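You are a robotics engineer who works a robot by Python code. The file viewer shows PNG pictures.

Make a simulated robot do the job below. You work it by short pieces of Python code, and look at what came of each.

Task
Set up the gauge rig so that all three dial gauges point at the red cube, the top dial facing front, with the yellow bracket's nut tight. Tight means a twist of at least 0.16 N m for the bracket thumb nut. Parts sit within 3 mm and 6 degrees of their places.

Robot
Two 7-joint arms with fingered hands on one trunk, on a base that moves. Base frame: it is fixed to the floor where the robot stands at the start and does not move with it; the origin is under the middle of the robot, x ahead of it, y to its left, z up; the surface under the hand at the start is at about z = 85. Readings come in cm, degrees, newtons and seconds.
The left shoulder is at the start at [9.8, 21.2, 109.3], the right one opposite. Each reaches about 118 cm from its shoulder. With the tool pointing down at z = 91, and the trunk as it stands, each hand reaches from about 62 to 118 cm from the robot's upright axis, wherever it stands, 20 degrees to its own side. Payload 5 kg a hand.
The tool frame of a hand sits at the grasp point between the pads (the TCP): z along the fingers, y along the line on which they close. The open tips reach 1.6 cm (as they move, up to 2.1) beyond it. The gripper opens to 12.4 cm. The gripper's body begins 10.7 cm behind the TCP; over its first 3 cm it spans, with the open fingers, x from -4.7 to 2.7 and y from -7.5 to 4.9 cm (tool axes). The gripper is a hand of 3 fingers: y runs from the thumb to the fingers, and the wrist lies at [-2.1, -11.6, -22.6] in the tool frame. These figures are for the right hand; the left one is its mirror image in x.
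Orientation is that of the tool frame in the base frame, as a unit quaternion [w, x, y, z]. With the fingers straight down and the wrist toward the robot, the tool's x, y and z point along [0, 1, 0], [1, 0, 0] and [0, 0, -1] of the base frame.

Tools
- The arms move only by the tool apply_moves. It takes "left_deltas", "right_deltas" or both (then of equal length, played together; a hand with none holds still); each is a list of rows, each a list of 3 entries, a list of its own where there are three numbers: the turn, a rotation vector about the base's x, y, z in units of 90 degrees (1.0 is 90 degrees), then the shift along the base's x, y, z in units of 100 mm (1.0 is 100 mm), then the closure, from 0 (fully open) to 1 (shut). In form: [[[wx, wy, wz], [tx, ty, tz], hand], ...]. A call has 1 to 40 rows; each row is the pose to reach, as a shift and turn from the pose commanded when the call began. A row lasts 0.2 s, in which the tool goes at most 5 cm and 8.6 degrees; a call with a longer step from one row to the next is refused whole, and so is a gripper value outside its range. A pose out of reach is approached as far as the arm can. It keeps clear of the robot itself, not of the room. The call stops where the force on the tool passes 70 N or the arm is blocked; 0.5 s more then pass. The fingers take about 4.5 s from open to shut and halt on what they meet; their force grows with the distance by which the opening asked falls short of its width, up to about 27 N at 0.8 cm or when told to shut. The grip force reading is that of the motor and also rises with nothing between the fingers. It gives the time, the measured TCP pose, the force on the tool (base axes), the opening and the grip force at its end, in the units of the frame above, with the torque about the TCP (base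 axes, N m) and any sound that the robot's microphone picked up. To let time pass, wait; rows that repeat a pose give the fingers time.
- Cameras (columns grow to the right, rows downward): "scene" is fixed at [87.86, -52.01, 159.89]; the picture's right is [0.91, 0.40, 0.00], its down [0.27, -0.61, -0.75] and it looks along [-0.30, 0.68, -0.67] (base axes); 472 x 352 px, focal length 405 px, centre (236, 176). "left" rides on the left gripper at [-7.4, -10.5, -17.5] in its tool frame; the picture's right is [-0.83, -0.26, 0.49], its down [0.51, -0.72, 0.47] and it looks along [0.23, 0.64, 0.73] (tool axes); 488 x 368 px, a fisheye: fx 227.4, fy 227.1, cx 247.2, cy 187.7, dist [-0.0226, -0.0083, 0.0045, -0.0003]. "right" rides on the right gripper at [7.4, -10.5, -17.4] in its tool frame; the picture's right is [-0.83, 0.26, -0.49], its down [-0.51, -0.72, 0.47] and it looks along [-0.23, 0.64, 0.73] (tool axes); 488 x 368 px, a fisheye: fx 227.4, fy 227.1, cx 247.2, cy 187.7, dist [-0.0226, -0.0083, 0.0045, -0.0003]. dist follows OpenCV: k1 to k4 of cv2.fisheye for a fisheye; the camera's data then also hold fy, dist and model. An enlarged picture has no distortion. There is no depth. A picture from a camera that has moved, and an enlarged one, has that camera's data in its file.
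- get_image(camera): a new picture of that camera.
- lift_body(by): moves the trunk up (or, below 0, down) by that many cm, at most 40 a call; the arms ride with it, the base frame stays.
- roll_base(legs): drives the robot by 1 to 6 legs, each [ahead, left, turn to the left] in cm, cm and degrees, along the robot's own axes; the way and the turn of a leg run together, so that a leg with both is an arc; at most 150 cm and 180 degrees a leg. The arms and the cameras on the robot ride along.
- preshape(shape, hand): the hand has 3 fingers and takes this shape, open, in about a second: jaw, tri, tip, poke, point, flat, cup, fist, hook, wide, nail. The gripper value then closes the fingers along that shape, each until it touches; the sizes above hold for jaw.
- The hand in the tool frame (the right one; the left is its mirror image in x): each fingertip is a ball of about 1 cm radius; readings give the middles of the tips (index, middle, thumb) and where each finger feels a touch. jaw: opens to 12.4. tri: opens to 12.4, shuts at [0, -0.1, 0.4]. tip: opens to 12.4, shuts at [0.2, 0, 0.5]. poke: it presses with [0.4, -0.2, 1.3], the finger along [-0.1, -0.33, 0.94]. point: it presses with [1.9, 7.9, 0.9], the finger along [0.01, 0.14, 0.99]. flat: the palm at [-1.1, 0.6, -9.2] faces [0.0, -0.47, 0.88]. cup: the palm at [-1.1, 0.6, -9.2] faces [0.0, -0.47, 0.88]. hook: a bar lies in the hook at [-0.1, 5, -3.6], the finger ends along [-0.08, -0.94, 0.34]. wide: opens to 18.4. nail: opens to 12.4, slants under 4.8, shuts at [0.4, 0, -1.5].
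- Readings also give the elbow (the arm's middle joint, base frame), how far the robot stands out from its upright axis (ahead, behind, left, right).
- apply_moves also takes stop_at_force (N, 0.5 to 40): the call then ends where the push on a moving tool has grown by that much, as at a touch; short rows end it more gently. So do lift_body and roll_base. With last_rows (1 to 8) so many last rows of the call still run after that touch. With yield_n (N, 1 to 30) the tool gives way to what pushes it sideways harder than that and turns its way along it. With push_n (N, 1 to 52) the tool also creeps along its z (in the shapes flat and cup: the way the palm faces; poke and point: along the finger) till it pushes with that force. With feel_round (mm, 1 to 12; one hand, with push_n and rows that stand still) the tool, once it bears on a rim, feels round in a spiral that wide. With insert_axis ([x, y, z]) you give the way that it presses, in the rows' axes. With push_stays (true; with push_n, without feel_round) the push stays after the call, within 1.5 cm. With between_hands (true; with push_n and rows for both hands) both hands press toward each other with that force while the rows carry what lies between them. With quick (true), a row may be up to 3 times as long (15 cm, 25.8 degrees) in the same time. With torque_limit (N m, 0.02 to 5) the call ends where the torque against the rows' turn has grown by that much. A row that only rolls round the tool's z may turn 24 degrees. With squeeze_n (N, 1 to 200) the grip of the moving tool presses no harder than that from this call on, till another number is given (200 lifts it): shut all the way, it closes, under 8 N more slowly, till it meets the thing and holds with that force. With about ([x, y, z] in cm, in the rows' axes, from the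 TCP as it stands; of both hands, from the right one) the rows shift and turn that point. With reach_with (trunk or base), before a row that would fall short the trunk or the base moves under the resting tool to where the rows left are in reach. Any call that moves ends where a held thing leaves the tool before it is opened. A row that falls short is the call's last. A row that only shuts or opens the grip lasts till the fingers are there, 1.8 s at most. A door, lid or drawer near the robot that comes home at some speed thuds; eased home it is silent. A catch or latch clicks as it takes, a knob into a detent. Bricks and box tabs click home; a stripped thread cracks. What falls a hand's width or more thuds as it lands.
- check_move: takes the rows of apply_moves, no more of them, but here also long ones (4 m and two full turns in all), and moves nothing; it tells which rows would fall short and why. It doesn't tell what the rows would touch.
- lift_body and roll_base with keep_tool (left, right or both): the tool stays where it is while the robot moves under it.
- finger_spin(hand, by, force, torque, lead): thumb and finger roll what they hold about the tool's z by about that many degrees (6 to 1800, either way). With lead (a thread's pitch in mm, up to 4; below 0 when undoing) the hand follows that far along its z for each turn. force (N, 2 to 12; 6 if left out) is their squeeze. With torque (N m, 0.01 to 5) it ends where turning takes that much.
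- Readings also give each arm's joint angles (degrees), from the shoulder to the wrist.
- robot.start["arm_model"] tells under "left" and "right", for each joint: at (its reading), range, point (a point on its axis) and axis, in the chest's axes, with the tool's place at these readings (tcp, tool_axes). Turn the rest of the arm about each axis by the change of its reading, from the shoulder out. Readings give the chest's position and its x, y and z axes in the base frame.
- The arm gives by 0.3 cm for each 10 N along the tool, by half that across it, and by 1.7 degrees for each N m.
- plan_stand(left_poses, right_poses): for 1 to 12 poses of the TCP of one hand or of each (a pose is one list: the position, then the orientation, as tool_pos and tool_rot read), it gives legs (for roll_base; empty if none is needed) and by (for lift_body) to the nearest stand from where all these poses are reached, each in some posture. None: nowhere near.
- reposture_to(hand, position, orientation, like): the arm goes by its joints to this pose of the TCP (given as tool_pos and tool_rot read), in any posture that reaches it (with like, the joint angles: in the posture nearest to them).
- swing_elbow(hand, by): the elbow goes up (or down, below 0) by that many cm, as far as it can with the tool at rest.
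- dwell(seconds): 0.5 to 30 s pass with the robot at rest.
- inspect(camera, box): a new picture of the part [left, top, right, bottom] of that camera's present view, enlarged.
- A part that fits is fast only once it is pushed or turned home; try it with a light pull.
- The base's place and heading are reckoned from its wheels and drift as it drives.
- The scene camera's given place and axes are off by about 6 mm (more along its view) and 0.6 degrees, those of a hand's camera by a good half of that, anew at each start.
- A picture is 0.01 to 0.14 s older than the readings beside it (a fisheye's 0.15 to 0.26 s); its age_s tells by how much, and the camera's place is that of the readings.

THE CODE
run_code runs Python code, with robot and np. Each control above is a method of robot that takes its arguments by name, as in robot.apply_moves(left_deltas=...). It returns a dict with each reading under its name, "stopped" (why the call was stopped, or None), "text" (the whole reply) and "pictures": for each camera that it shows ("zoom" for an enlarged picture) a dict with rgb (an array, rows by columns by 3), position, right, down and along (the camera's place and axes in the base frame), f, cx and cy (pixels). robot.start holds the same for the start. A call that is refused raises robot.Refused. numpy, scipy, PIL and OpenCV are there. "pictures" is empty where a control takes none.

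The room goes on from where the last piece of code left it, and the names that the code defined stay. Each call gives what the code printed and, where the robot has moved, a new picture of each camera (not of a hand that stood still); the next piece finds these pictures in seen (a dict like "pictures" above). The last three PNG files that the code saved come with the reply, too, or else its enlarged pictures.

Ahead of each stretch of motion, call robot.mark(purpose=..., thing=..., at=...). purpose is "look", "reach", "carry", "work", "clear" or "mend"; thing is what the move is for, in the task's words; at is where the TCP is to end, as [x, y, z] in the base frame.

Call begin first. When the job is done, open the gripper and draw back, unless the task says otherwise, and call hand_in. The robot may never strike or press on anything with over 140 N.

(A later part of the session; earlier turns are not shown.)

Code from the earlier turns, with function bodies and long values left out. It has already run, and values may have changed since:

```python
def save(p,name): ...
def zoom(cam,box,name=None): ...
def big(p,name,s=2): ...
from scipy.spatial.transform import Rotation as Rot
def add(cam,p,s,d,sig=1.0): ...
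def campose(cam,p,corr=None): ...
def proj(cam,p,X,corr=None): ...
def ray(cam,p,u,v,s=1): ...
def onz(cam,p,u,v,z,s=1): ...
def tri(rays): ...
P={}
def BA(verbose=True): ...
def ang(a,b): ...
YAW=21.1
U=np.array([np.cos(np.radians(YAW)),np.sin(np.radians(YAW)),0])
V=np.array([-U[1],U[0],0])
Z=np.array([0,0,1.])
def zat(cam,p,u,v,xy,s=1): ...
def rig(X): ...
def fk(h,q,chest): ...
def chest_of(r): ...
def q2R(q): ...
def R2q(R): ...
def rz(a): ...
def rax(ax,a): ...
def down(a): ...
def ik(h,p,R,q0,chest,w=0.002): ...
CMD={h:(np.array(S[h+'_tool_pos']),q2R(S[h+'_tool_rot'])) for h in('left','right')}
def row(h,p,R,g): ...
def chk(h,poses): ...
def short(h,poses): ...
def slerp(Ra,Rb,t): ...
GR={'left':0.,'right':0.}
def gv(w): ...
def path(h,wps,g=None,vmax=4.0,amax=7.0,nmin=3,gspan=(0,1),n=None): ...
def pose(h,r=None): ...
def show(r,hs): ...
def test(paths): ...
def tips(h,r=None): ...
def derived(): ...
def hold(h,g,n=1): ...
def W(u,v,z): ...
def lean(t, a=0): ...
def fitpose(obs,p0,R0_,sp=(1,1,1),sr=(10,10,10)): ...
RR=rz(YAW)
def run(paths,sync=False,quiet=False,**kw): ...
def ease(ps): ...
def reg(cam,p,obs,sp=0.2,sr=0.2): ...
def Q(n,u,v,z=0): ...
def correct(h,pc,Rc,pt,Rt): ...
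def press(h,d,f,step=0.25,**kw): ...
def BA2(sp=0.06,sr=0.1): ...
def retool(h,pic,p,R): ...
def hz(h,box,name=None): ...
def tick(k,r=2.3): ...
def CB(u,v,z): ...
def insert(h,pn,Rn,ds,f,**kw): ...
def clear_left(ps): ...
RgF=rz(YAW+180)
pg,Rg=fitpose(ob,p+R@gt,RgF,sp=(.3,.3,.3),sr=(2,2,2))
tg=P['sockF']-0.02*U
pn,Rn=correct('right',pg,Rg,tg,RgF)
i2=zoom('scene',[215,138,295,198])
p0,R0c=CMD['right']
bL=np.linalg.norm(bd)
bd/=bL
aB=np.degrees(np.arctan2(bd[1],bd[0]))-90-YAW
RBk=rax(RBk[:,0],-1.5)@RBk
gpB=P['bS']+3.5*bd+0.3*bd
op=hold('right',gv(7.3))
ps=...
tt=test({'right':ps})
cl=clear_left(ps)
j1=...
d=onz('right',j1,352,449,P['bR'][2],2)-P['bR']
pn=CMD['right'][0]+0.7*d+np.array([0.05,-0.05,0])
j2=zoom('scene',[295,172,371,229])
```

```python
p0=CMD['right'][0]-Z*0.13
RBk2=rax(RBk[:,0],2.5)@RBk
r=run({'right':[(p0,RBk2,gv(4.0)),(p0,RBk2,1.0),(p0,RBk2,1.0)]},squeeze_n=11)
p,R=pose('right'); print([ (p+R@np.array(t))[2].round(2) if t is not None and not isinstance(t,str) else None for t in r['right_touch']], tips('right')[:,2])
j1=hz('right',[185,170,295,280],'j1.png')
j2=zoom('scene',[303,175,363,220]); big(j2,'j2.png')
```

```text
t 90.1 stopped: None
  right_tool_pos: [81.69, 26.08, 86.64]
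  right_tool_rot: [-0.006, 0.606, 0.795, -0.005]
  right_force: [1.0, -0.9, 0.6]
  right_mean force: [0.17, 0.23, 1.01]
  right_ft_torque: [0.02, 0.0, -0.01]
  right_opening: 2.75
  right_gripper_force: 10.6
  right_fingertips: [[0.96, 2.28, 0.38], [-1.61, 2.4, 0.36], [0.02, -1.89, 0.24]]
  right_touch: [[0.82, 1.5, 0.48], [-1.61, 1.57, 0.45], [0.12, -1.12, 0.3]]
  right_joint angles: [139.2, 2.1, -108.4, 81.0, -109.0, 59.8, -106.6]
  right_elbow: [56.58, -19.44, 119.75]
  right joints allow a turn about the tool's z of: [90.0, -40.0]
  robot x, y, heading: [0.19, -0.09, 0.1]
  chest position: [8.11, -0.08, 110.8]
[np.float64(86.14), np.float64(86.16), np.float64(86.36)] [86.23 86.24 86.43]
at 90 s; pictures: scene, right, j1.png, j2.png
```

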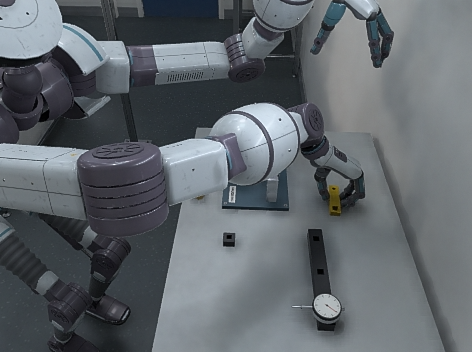

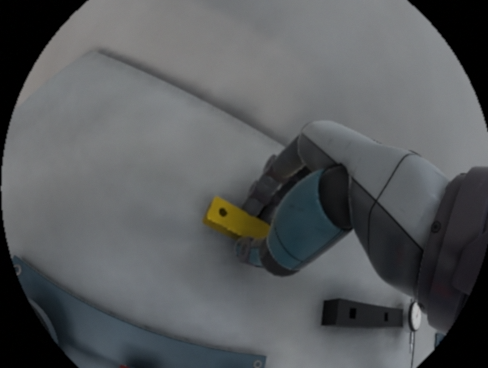

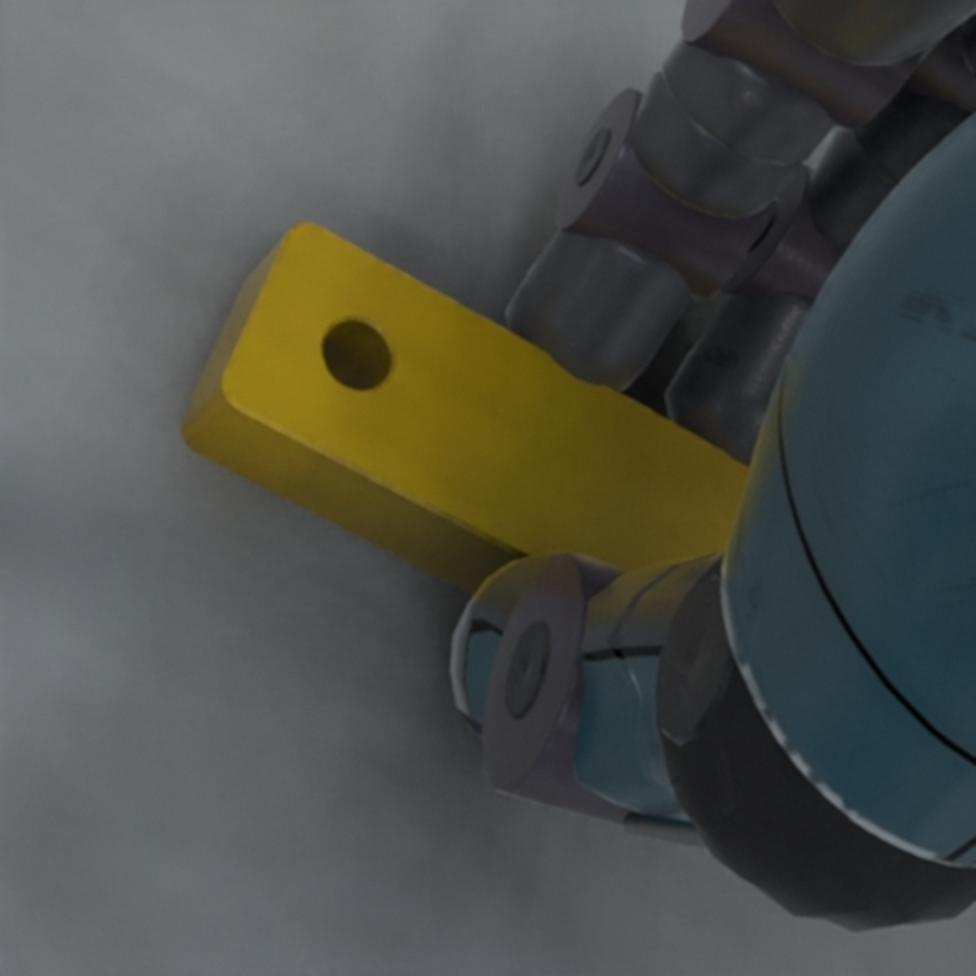

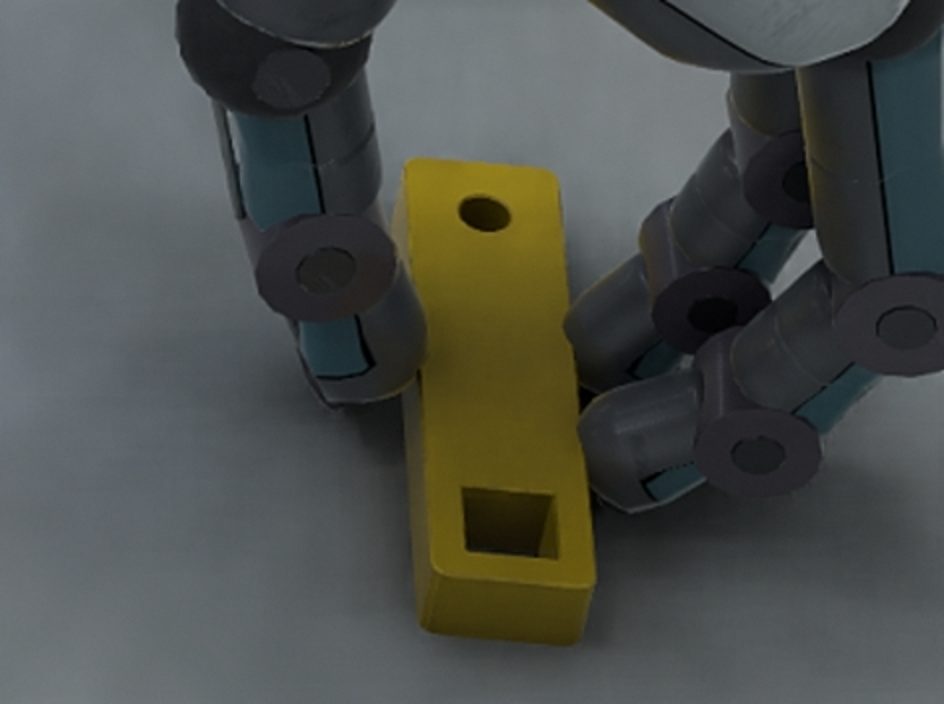

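```python
rBk=r; j1a=j1
robot.mark(purpose='carry',thing='yellow bracket',at=list(W(0,3.8,95.3)))
p0=CMD['right'][0]
r=run({'right':[(p0+Z*d,RBk2,1.0) for d in (0.15,0.4,0.8,1.2,1.6,1.9,2.0)]})
j1=hz('right',[185,170,295,280],'j1.png')
j2=zoom('scene',[303,170,363,215]); big(j2,'j2.png')
```

```text
t 91.8 stopped: None
  right_tool_pos: [81.69, 25.96, 88.61]
  right_tool_rot: [-0.006, 0.606, 0.795, -0.005]
  right_force: [-0.1, -0.7, -0.4]
  right_ft_torque: [0.01, 0.0, 0.0]
  right_opening: 2.69
  right_gripper_force: 11.1
  right_fingertips: [[0.89, 2.18, 0.31], [-1.61, 2.4, 0.36], [0.19, -1.92, 0.24]]
  right_touch: [[0.9, 1.58, 0.41], [-1.55, 1.45, 0.45], [0.09, -1.08, 0.33]]
  right_joint angles: [140.3, 2.3, -107.4, 80.9, -107.6, 60.7, -107.7]
  right_elbow: [56.27, -19.71, 120.48]
  right joints allow a turn about the tool's z of: [90.0, -40.0]
  robot x, y, heading: [0.19, -0.09, 0.1]
  chest position: [8.13, -0.07, 110.8]
at 92 s; pictures: scene, right, j1.png, j2.png
```

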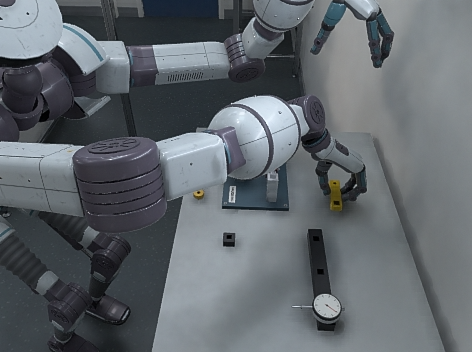

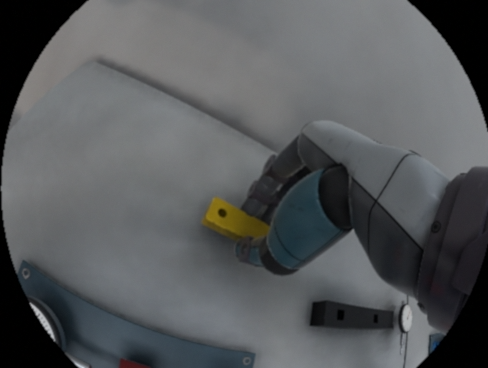

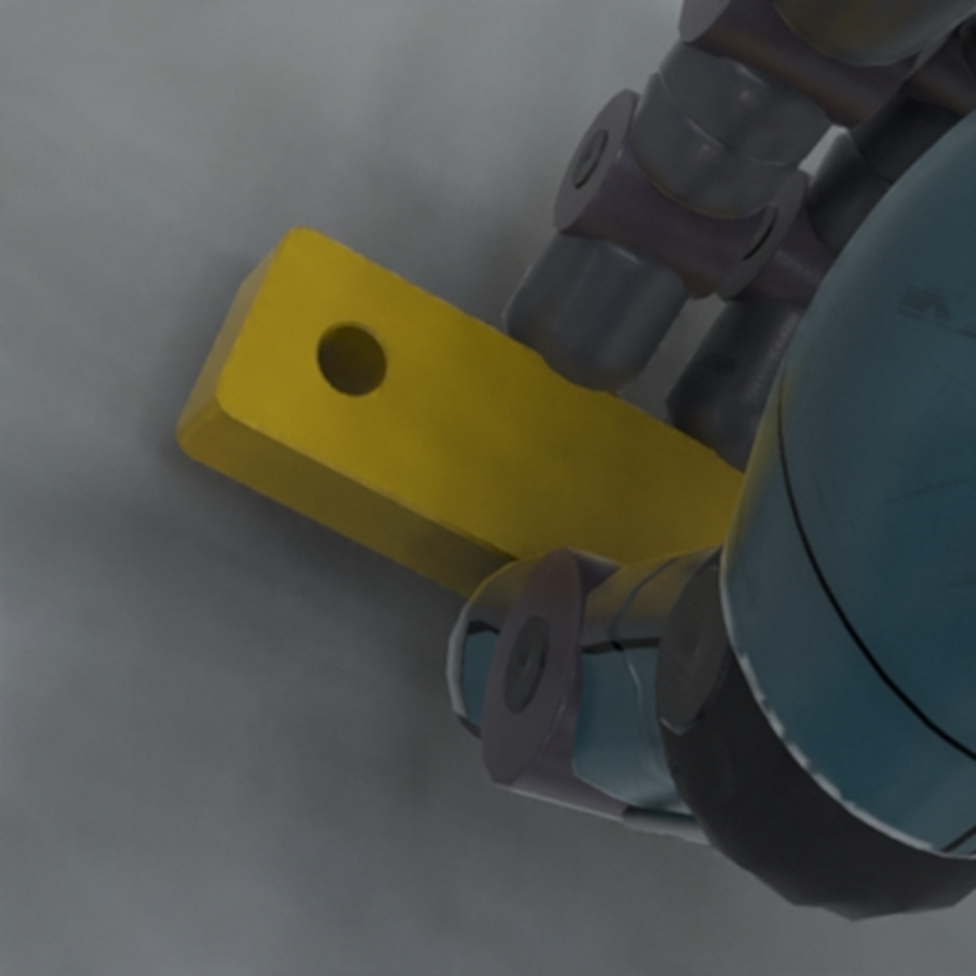

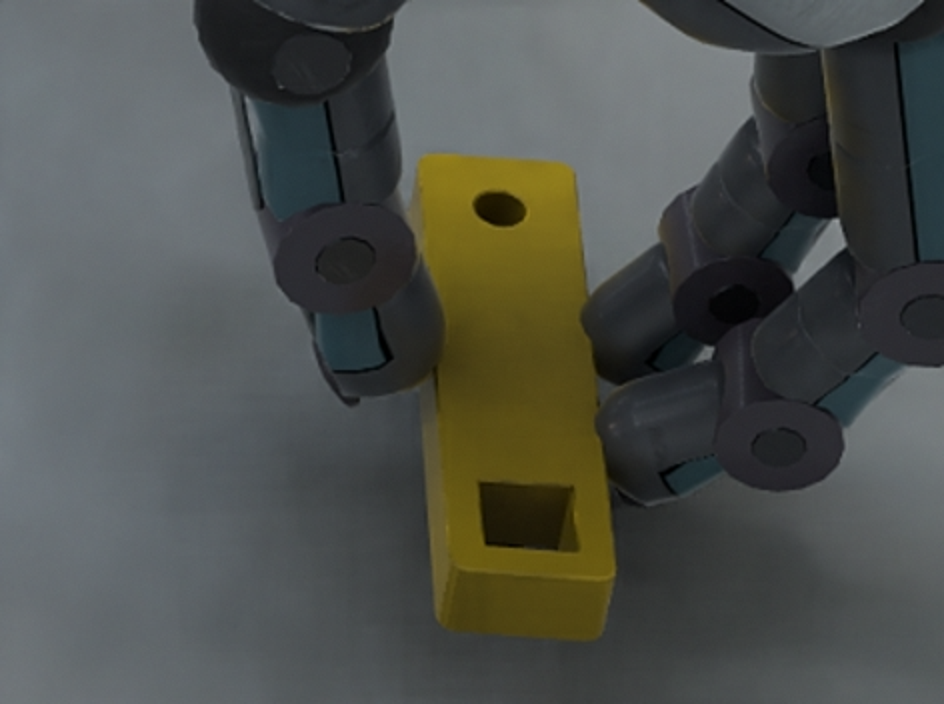

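```python
s_=.725;e_=1.21
ob=[('scene',j2,m,uv) for m,uv in [((-s_,s_,0),(478,481)),((s_,s_,0),(573,484)),((s_,-s_,0),(580,553)),((-s_,-s_,0),(482,547)),((0,7.17,0),(499,208)),((-e_,-e_,0),(453,568)),((e_,-e_,0),(613,577)),((-e_,-e_,-1.38),(443,628)),((e_,-e_,-1.38),(600,637)),((-e_,8.38,0),(422,156)),((e_,8.38,0),(572,164))]]
ob+=[('right',j1,m,uv) for m,uv in [((0,7.17,0),(352,359)),((e_,8.38,0),(296,228)),((-e_,8.38,0),(219,405)),((-e_,8.38,-1.38),(178,443))]]
pb,Rb=fitpose(ob,P['bS']+Z*2,rz(YAW+aB),sp=(.5,.5,.15),sr=(1.5,4,3))
tg=P['stud']+Z*(1.38+0.6)
pn,Rn=correct('right',pb,Rb,tg,RR)
ps=ease(path('right',[(CMD['right'][0]+Z*10-U*2,slerp(RBk2,Rn,.5)),(pn+Z*2+U*2,Rn),(pn,Rn)],vmax=2.2))
print([rig(x[0]).round(1).tolist() for x in ps]); tt=test({'right':ps}); cl=clear_left(ps); print(len(ps),tt,cl)
if 'every' in tt and min(cl)>7.5:
    r=run({'right':ps})
    k1=hz('right',[175,170,315,300],'k1.png')
    k2=zoom('scene',[245,140,305,185]); big(k2,'k2.png')
    k3=zoom('left',[378,252,438,312]); big(k3,'k3.png')
```

```text
fit d [ 0.24  0.18 -0.18  1.48 -2.76  0.13] rms px 4.42
[[16.0, 0.8, 89.4], [15.6, 0.9, 90.8], [15.0, 0.9, 92.8], [14.1, 1.0, 94.7], [13.0, 1.2, 96.6], [11.6, 1.5, 98.1], [9.9, 1.8, 99.3], [7.9, 2.3, 99.9], [5.9, 2.8, 100.3], [3.8, 3.2, 100.4], [1.7, 3.6, 100.1], [0.4, 3.7, 99.6], [0.1, 3.7, 99.3], [-0.1, 3.7, 99.2], [-0.1, 3.7, 99.1]]
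15 every row is in reach [np.float64(10.2), np.float64(18.0), np.float64(15.4)]
t 94.9 stopped: None
  right_tool_pos: [65.4, 22.78, 98.98]
  right_tool_rot: [-0.017, 0.567, 0.823, -0.032]
  right_force: [0.0, 0.0, -1.7]
  right_ft_torque: [-0.01, 0.03, 0.0]
  right_opening: 2.68
  right_gripper_force: 11.1
  right_fingertips: [[0.89, 2.18, 0.31], [-1.53, 2.33, 0.36], [0.23, -1.91, 0.32]]
  right_touch: [[0.92, 1.46, 0.4], [-1.6, 1.49, 0.45], [0.1, -1.08, 0.3]]
  right_joint angles: [151.3, 10.0, -100.7, 104.1, -99.4, 69.4, -102.4]
  right_elbow: [52.91, -25.83, 129.62]
  right joints allow a turn about the tool's z of: [110.0, -50.0]
  robot x, y, heading: [0.19, -0.09, 0.1]
  chest position: [8.12, 0.11, 110.68]
at 95 s; pictures: scene, right, k1.png, k2.png, k3.png
```

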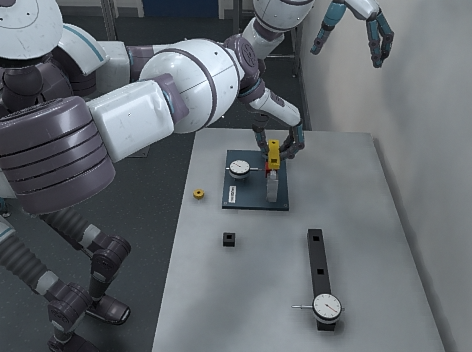

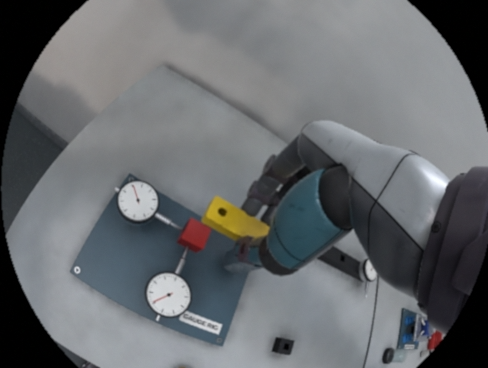

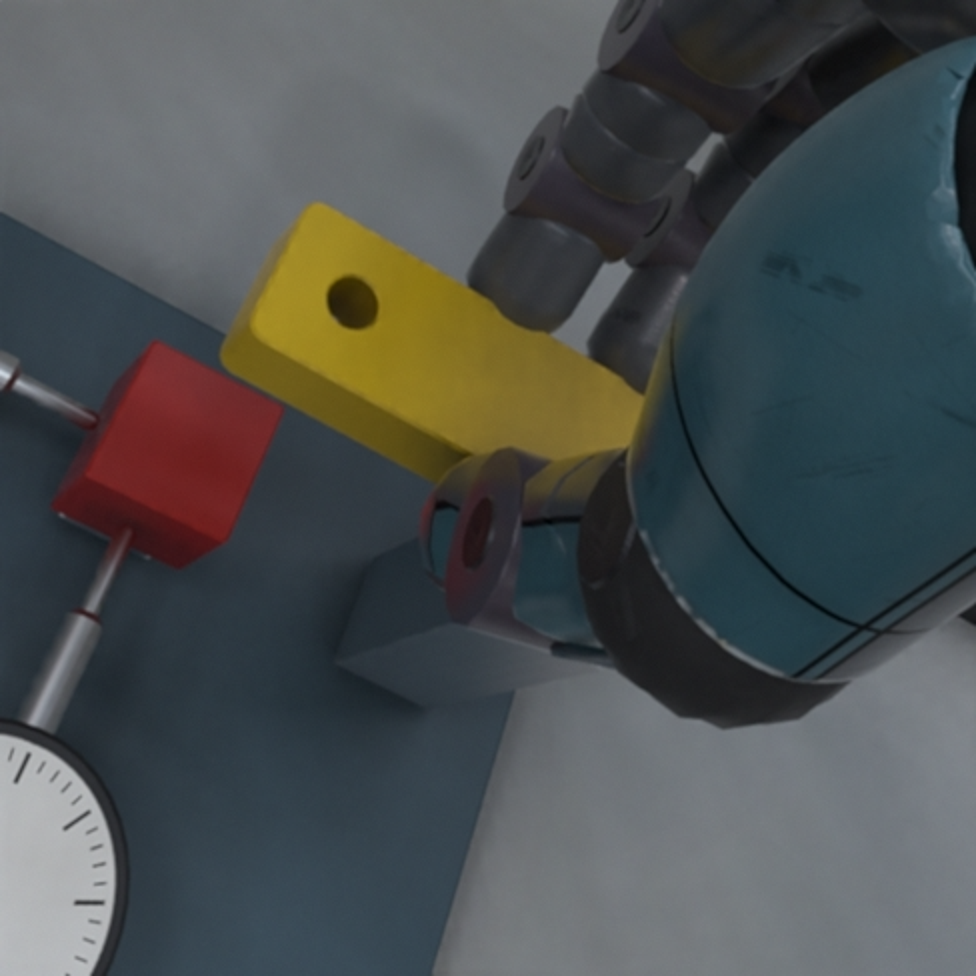

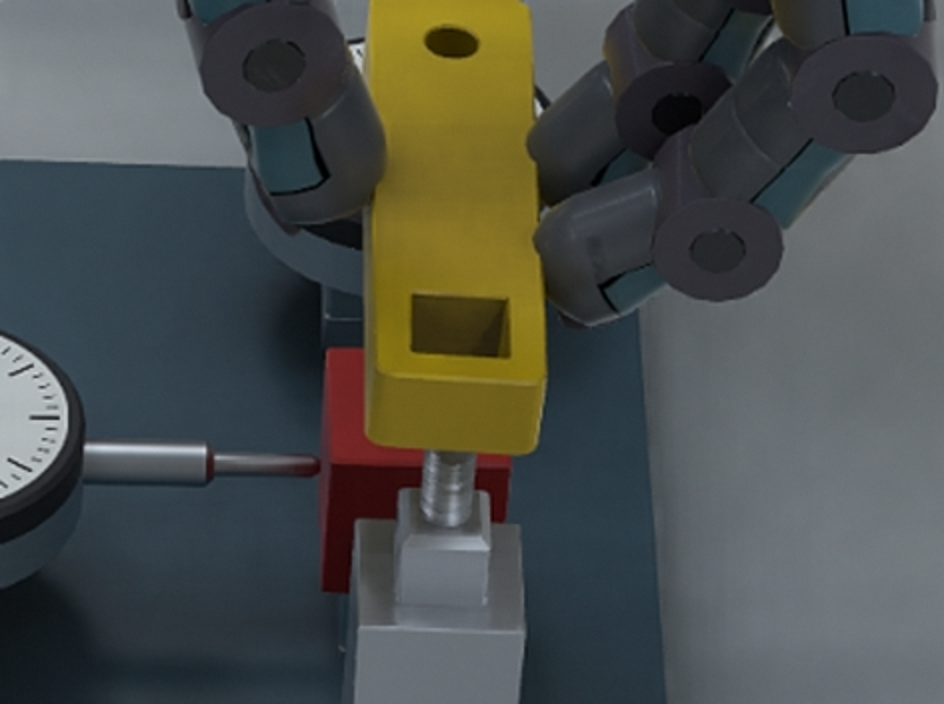

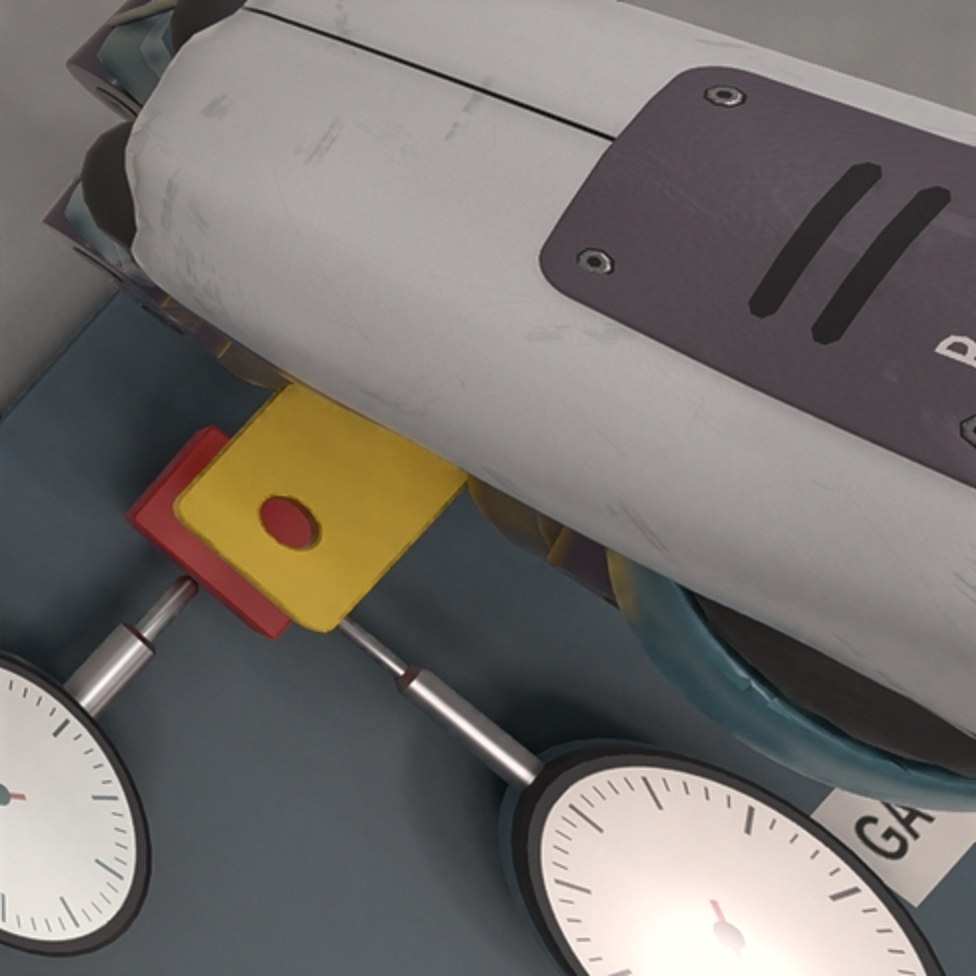

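```python
k1r=reg('right',k1,[(CB(1,1,1),(157,340)),(CB(1,-1,1),(284,408)),(CB(-1,-1,1),(227,544)),(CB(-1,1,1),(86,476)),(CB(-1,1,-1),(51,505)),(CB(-1,-1,-1),(180,570)),(Q('post',-1.28,1.28,-7.38),(334,661)),(Q('post',-1.28,-1.28,-7.38),(420,707))])
k3r=reg('left',k3,[(CB(1,-1,1),(214,425)),(CB(-1,1,1),(276,642)),(CB(1,1,1),(128,519)),(P['sockF']+Z*1.8,(729,934))])
k2r=reg('scene',k2,[(P['pFF'],(355,519)),(P['pFB'],(521,525)),(P['pNB'],(526,631)),(P['pNF'],(356,627)),(CB(-1,1,1),(326,348)),(CB(-1,-1,1),(326,464))])
ob=[('scene',k2r,m,uv) for m,uv in [((-s_,s_,0),(411,294)),((s_,s_,0),(509,297)),((s_,-s_,0),(510,359)),((-s_,-s_,0),(412,353)),((0,7.17,0),(452,42)),((-e_,-e_,0),(378,373)),((e_,-e_,0),(542,381)),((-e_,-e_,-1.38),(371,442)),((e_,-e_,-1.38),(534,451))]]
ob+=[('right',k1r,m,uv) for m,uv in [((0,7.17,0),(353,301)),((e_,8.38,0),(312,203)),((-e_,8.38,0),(251,333)),((-e_,8.38,-1.38),(221,363))]]
ob+=[('left',k3r,m,uv) for m,uv in [((0,7.17,0),(291,522)),((e_,8.38,0),(179,510)),((-e_,8.38,0),(323,632))]]
pb,Rb=fitpose(ob,tg,RR,sp=(.5,.5,.3),sr=(2,3,3))
print(rig(pb)-rig(P['post']),rig(pb+Rb@[0,0,-1.38])-rig(P['post']),rig(P['stud'])-rig(P['post']))
```

```text
reg [-0.03 -0.02  0.42 -0.14 -0.1   0.04] rms px 1.94
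reg [ 0.13 -0.    0.08 -0.01 -0.07 -0.23] rms px 1.34
reg [-0.06 -0.1  -0.21  0.08  0.11 -0.14] rms px 1.76
fit d [ 0.03 -0.07  0.03 -0.21  1.16 -1.11] rms px 2.32
[ 0.   -0.08  5.11] [-0.02 -0.07  3.73] [ 0.   -0.01  3.1 ]
at 95 s; pictures: none, as the robot has not moved
```

```python
tg=P['post'].copy(); tg[2]=pb[2]
pn,Rn=correct('right',pb,Rb,tg,RR)
r=insert('right',pn,Rn,[0.2,0.6,1.1,1.6,1.95,2.1,2.15],3)
k1=hz('right',[175,170,315,300],'k1.png')
k2=zoom('scene',[245,143,305,188]); big(k2,'k2.png')
print(proj('scene',k2r,P['post'])*2-proj('scene',k2r,P['post'])*2)
```

```text
t 96.6 stopped: None
  right_tool_pos: [65.36, 22.98, 96.87]
  right_tool_rot: [-0.008, 0.56, 0.828, -0.028]
  right_force: [-0.8, -0.5, -0.6]
  right_ft_torque: [0.03, 0.03, -0.01]
  right_opening: 2.68
  right_gripper_force: 11.3
  right_fingertips: [[0.89, 2.18, 0.31], [-1.53, 2.33, 0.36], [0.23, -1.91, 0.32]]
  right_touch: [[0.95, 1.47, 0.41], [-1.69, 1.57, 0.38], [0.07, -1.09, 0.27]]
  right_joint angles: [150.1, 9.9, -101.9, 105.5, -102.6, 68.3, -101.0]
  right_elbow: [53.67, -25.85, 128.79]
  right joints allow a turn about the tool's z of: [110.0, -50.0]
  robot x, y, heading: [0.19, -0.09, 0.1]
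  chest position: [8.12, 0.1, 110.68]
[0. 0.]
at 97 s; pictures: scene, right, k1.png, k2.png
```

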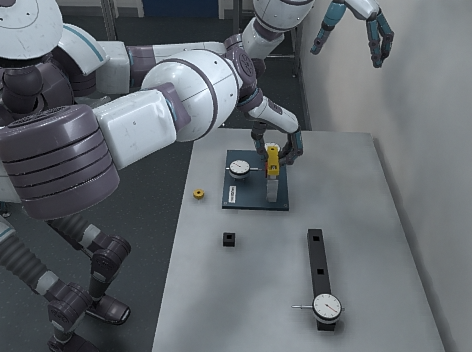

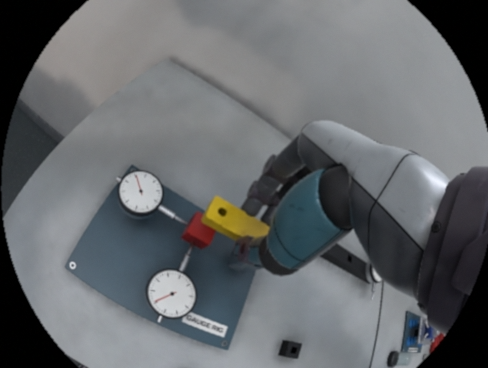

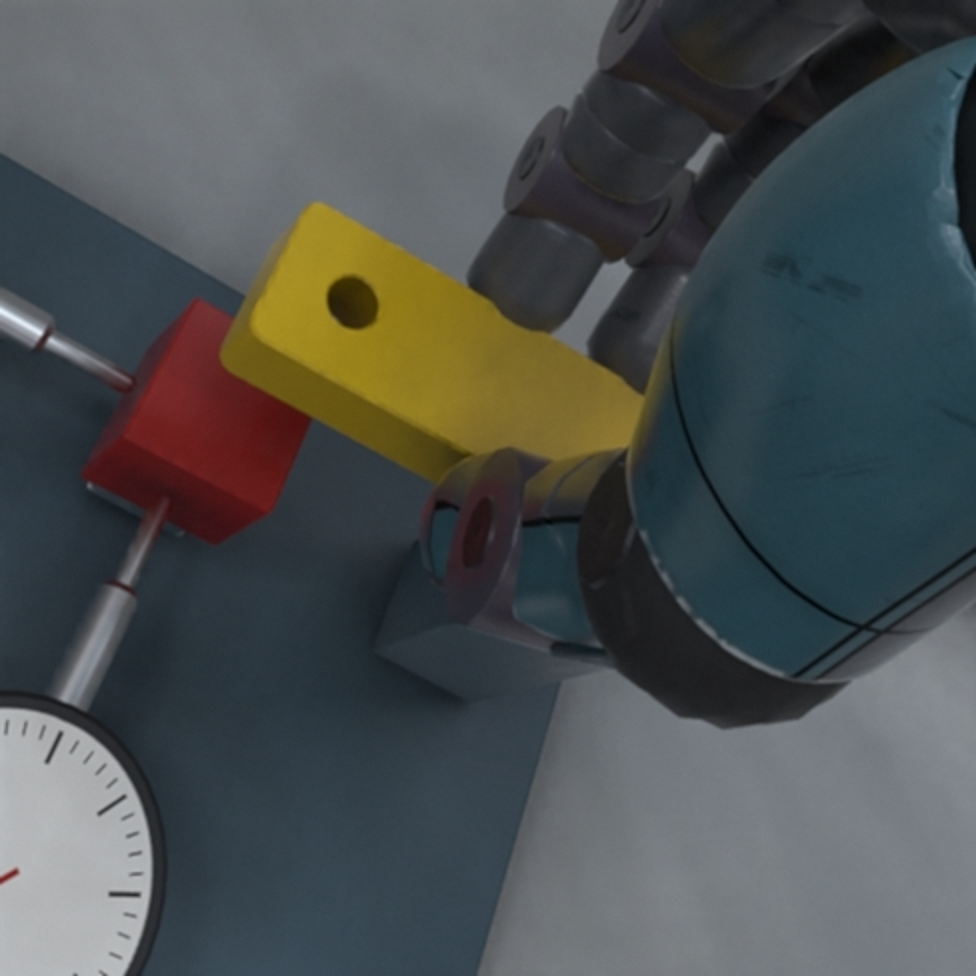

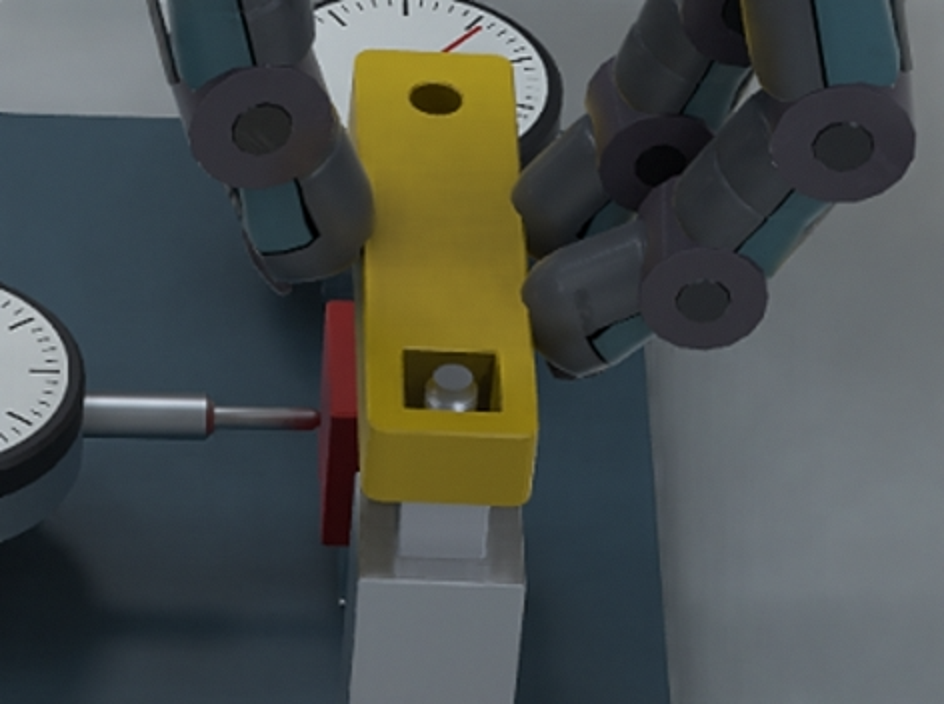

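```python
r=insert('right',CMD['right'][0],CMD['right'][1],[0.25,0.5,0.75,1.0,1.25,1.45,1.6,1.75,1.85],3.5)
k1=hz('right',[175,170,315,300],'k1.png')
k2=zoom('scene',[245,143,305,188]); big(k2,'k2.png')
```

```text
t 98.6 stopped: stopped in row 7 (right hand): the force on the tool changed by as much as was asked; the commanded pose now lies on the row's line, as far along as the tool got
  right_tool_pos: [65.4, 23.06, 95.52]
  right_tool_rot: [-0.007, 0.561, 0.827, -0.028]
  right_force: [1.4, -0.3, 1.0]
  right_ft_torque: [0.0, 0.02, -0.01]
  right_opening: 2.39
  right_gripper_force: 11.0
  right_fingertips: [[0.8, 2.3, 0.48], [-1.52, 2.29, 0.41], [0.06, -1.95, 0.22]]
  right_touch: [[0.76, 1.53, 0.47], [-1.52, 1.61, 0.39], [0.07, -1.11, 0.43]]
  right_joint angles: [149.3, 9.6, -102.5, 105.7, -103.9, 68.1, -100.2]
  right_elbow: [54.08, -25.53, 127.9]
  right joints allow a turn about the tool's z of: [110.0, -50.0]
  robot x, y, heading: [0.19, -0.09, 0.1]
  chest position: [8.11, 0.1, 110.68]
  stopped in row 7 (right hand): the force on the tool changed by as much as was asked; the commanded pose now lies on the row's line, as far along as the tool got
at 99 s; pictures: scene, right, k1.png, k2.png
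```

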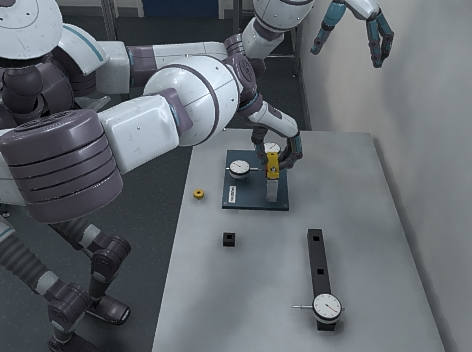

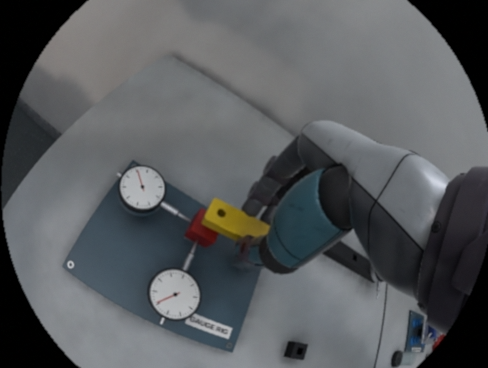

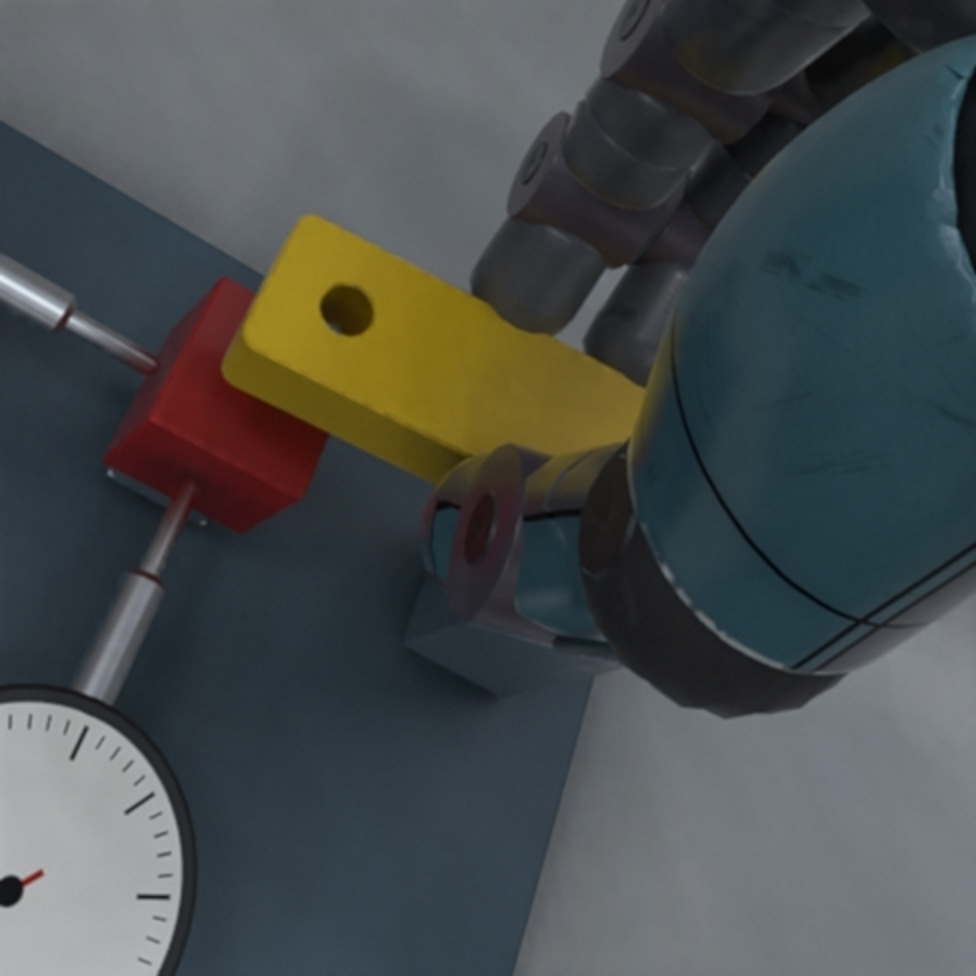

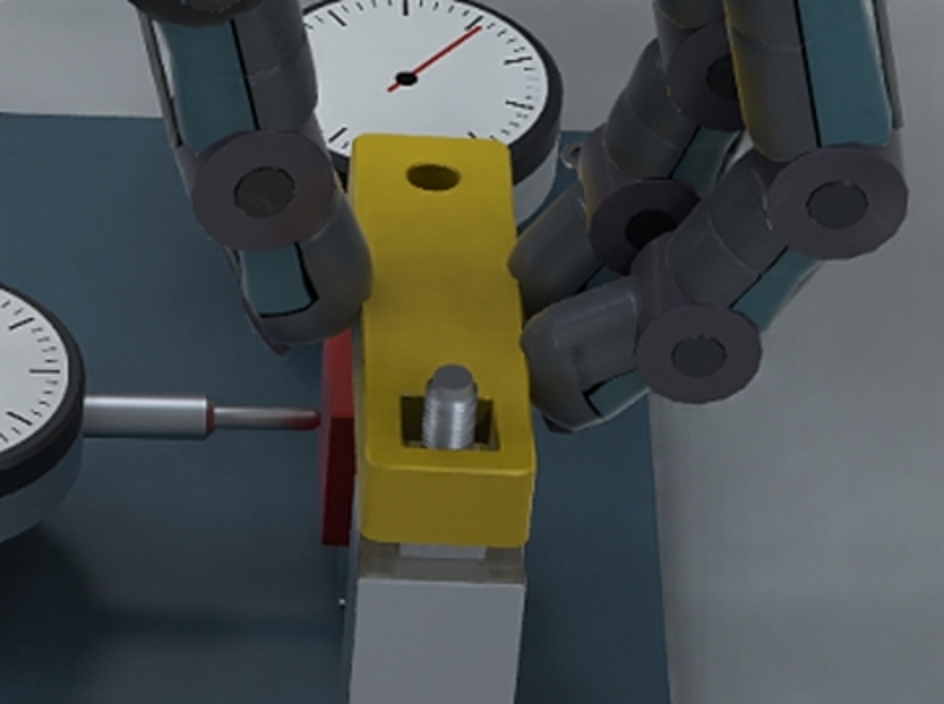

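```python
k2r=reg('scene',k2,[(P['pNB'],(526,584)),(P['pNF'],(356,580)),(P['stud'],(454,377)),(CB(-1,-1,1),(326,417))],sp=0.1,sr=0.05)
k1r=reg('right',k1,[(CB(1,1,1),(223,276)),(CB(-1,-1,1),(302,499)),(CB(-1,1,1),(148,420)),(CB(-1,1,-1),(102,460)),(CB(-1,-1,-1),(243,535)),(Q('post',-1.28,1.28,-7.38),(402,643)),(Q('post',-1.28,-1.28,-7.38),(498,697)),(P['sockF']+Z*1.8,(9,892))])
ob=[('scene',k2r,m,uv) for m,uv in [((-s_,s_,0),(400,396)),((s_,s_,0),(494,400)),((s_,-s_,0),(499,451)),((-s_,-s_,0),(402,446)),((0,7.17,0),(433,177)),((-e_,-e_,0),(370,463)),((e_,-e_,0),(530,469)),((-e_,-e_,-1.38),(365,536)),((e_,-e_,-1.38),(524,545)),((-e_,8.38,0),(357,135)),((e_,8.38,0),(506,140))]]
ob+=[('right',k1r,m,uv) for m,uv in [((0,7.17,0),(347,310)),((e_,8.38,0),(306,215)),((-e_,8.38,0),(243,340)),((-e_,8.38,-1.38),(223,378))]]
pb,Rb=fitpose(ob,P['post']+Z*2,RR,sp=(.2,.2,.5),sr=(6,6,3))
print(rig(pb)-rig(P['post']),rig(pb+Rb@[0,0,-1.38])-rig(P['post']),np.degrees(Rot.from_matrix(RR.T@Rb).as_rotvec()))
```

```text
reg [-0.02 -0.01 -0.04  0.01 -0.   -0.02] rms px 2.06
reg [-0.13 -0.24  0.19 -0.04  0.05 -0.  ] rms px 1.66
fit d [-0.02  0.12  0.1  -7.05 -1.5  -0.  ] rms px 1.13
[0.02 0.12 2.1 ] [-0.01 -0.05  0.73] [-7.12  1.14 -0.  ]
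at 99 s; pictures: none, as the robot has not moved
```

```python
robot.mark(purpose='work',thing='yellow bracket',at=list(CMD['right'][0]-Z*0.3))
piv=pb+Rb@[0,0,-1.1]
p0,R0c=CMD['right']
ps=[(piv+rax(U,a)@(p0-piv),rax(U,a)@R0c,1.0) for a in (1.5,3.5,5.5,6.7,7)]
r=run({'right':ps},stop_at_force=5)
k1=hz('right',[175,170,315,300],'k1.png')
k2=zoom('scene',[245,143,305,188]); big(k2,'k2.png')
```

```text
t 100.0 stopped: None
  right_tool_pos: [65.29, 22.74, 96.01]
  right_tool_rot: [-0.059, 0.558, 0.827, 0.009]
  right_force: [0.7, 1.6, 0.0]
  right_ft_torque: [-0.01, -0.01, 0.03]
  right_opening: 2.4
  right_gripper_force: 10.9
  right_fingertips: [[0.8, 2.3, 0.48], [-1.52, 2.29, 0.41], [0.06, -1.95, 0.22]]
  right_touch: [[0.79, 1.53, 0.51], [-1.51, 1.51, 0.51], [0.13, -1.07, 0.42]]
  right_joint angles: [147.0, 13.6, -100.7, 107.4, -104.5, 63.7, -98.9]
  right_elbow: [54.06, -29.12, 126.13]
  right joints allow a turn about the tool's z of: [310.0, -50.0]
  robot x, y, heading: [0.19, -0.08, 0.1]
  chest position: [8.11, 0.13, 110.68]
at 100 s; pictures: scene, right, k1.png, k2.png
```

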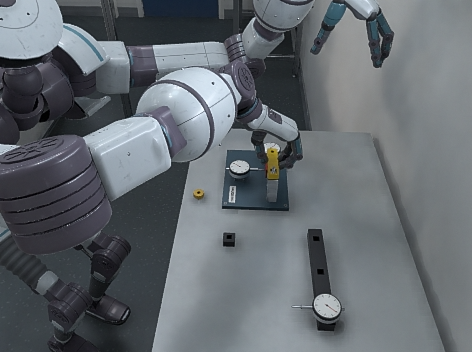

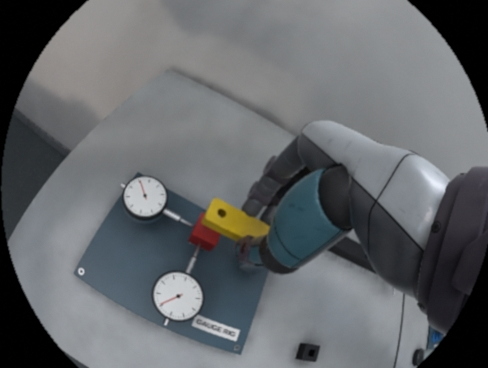

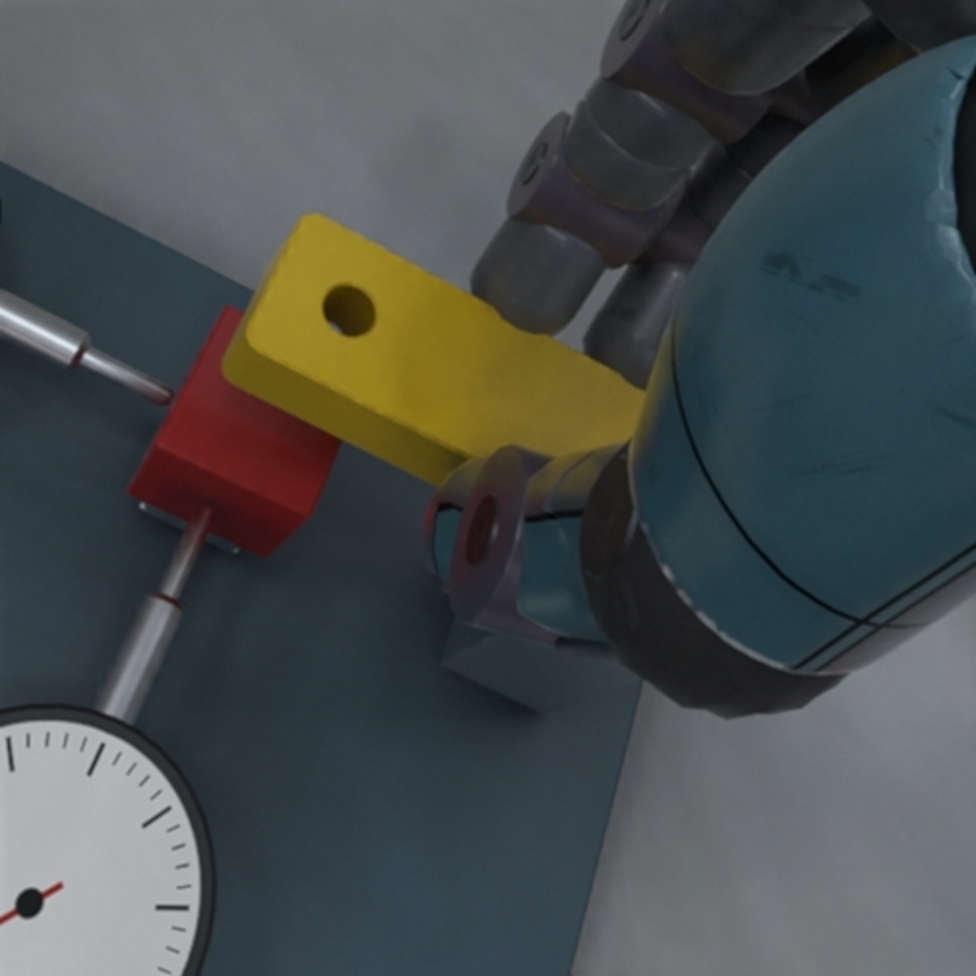

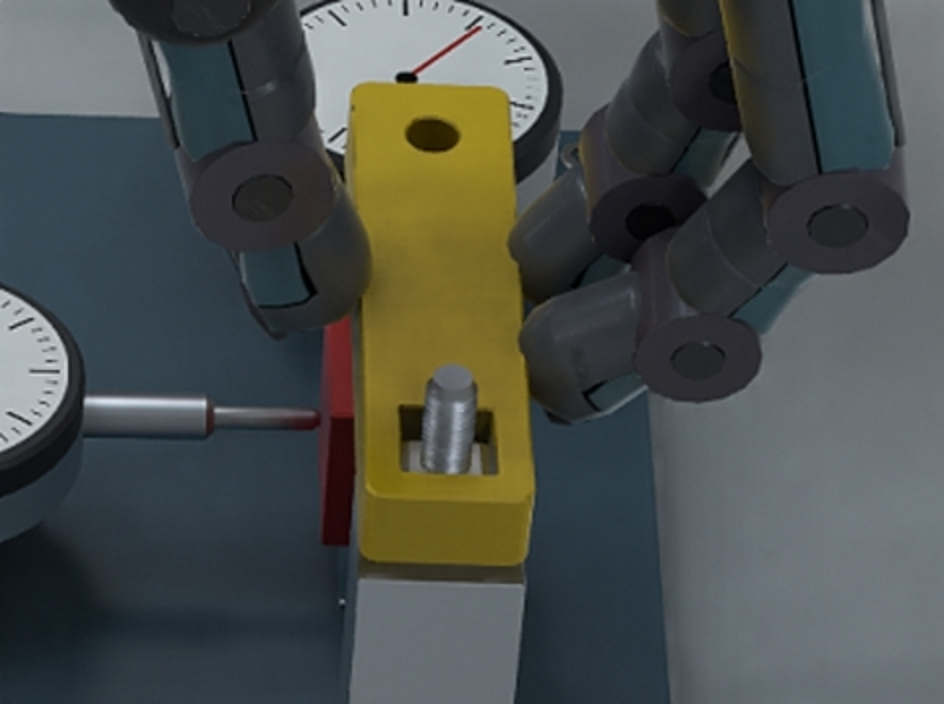

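```python
ob=[('scene',k2r,m,uv) for m,uv in [((-s_,s_,0),(398,404)),((s_,s_,0),(492,408)),((s_,-s_,0),(497,476)),((-s_,-s_,0),(400,471)),((0,7.17,0),(432,134)),((-e_,-e_,0),(369,493)),((e_,-e_,0),(529,500)),((-e_,-e_,-1.38),(364,558)),((e_,-e_,-1.38),(523,566)),((-e_,8.38,0),(355,84)),((e_,8.38,0),(504,89))]]
pb,Rb=fitpose(ob,P['post']+Z*1.8,RR,sp=(.02,.02,.5),sr=(6,6,1))
print(rig(pb+Rb@[0,0,-1.38])-rig(P['post']),np.degrees(Rot.from_matrix(RR.T@Rb).as_rotvec()))
r=insert('right',CMD['right'][0]+0.04*V,CMD['right'][1],[0.12,0.25,0.37,0.48,0.56],3.5)
k1=hz('right',[175,170,315,300],'k1.png')
k2=zoom('scene',[245,143,305,188]); big(k2,'k2.png')
```

```text
fit d [0.01 0.   0.02 2.02 1.85 0.6 ] rms px 1.25
[-0.01  0.06  0.44] [2.55 1.   0.6 ]
t 101.3 stopped: None
  right_tool_pos: [65.35, 22.98, 95.42]
  right_tool_rot: [-0.059, 0.558, 0.827, 0.009]
  right_force: [0.7, -0.7, -0.5]
  right_ft_torque: [-0.03, 0.01, 0.01]
  right_opening: 2.4
  right_gripper_force: 11.3
  right_fingertips: [[0.8, 2.3, 0.48], [-1.52, 2.29, 0.41], [0.06, -1.95, 0.22]]
  right_touch: [[0.78, 1.55, 0.52], [-1.51, 1.51, 0.46], [0.06, -1.07, 0.42]]
  right_joint angles: [146.6, 13.4, -101.0, 107.4, -105.0, 63.6, -98.6]
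  right_elbow: [54.14, -28.81, 125.96]
  right joints allow a turn about the tool's z of: [310.0, -50.0]
  robot x, y, heading: [0.19, -0.09, 0.1]
  chest position: [8.11, 0.1, 110.68]
at 101 s; pictures: scene, right, k1.png, k2.png
```

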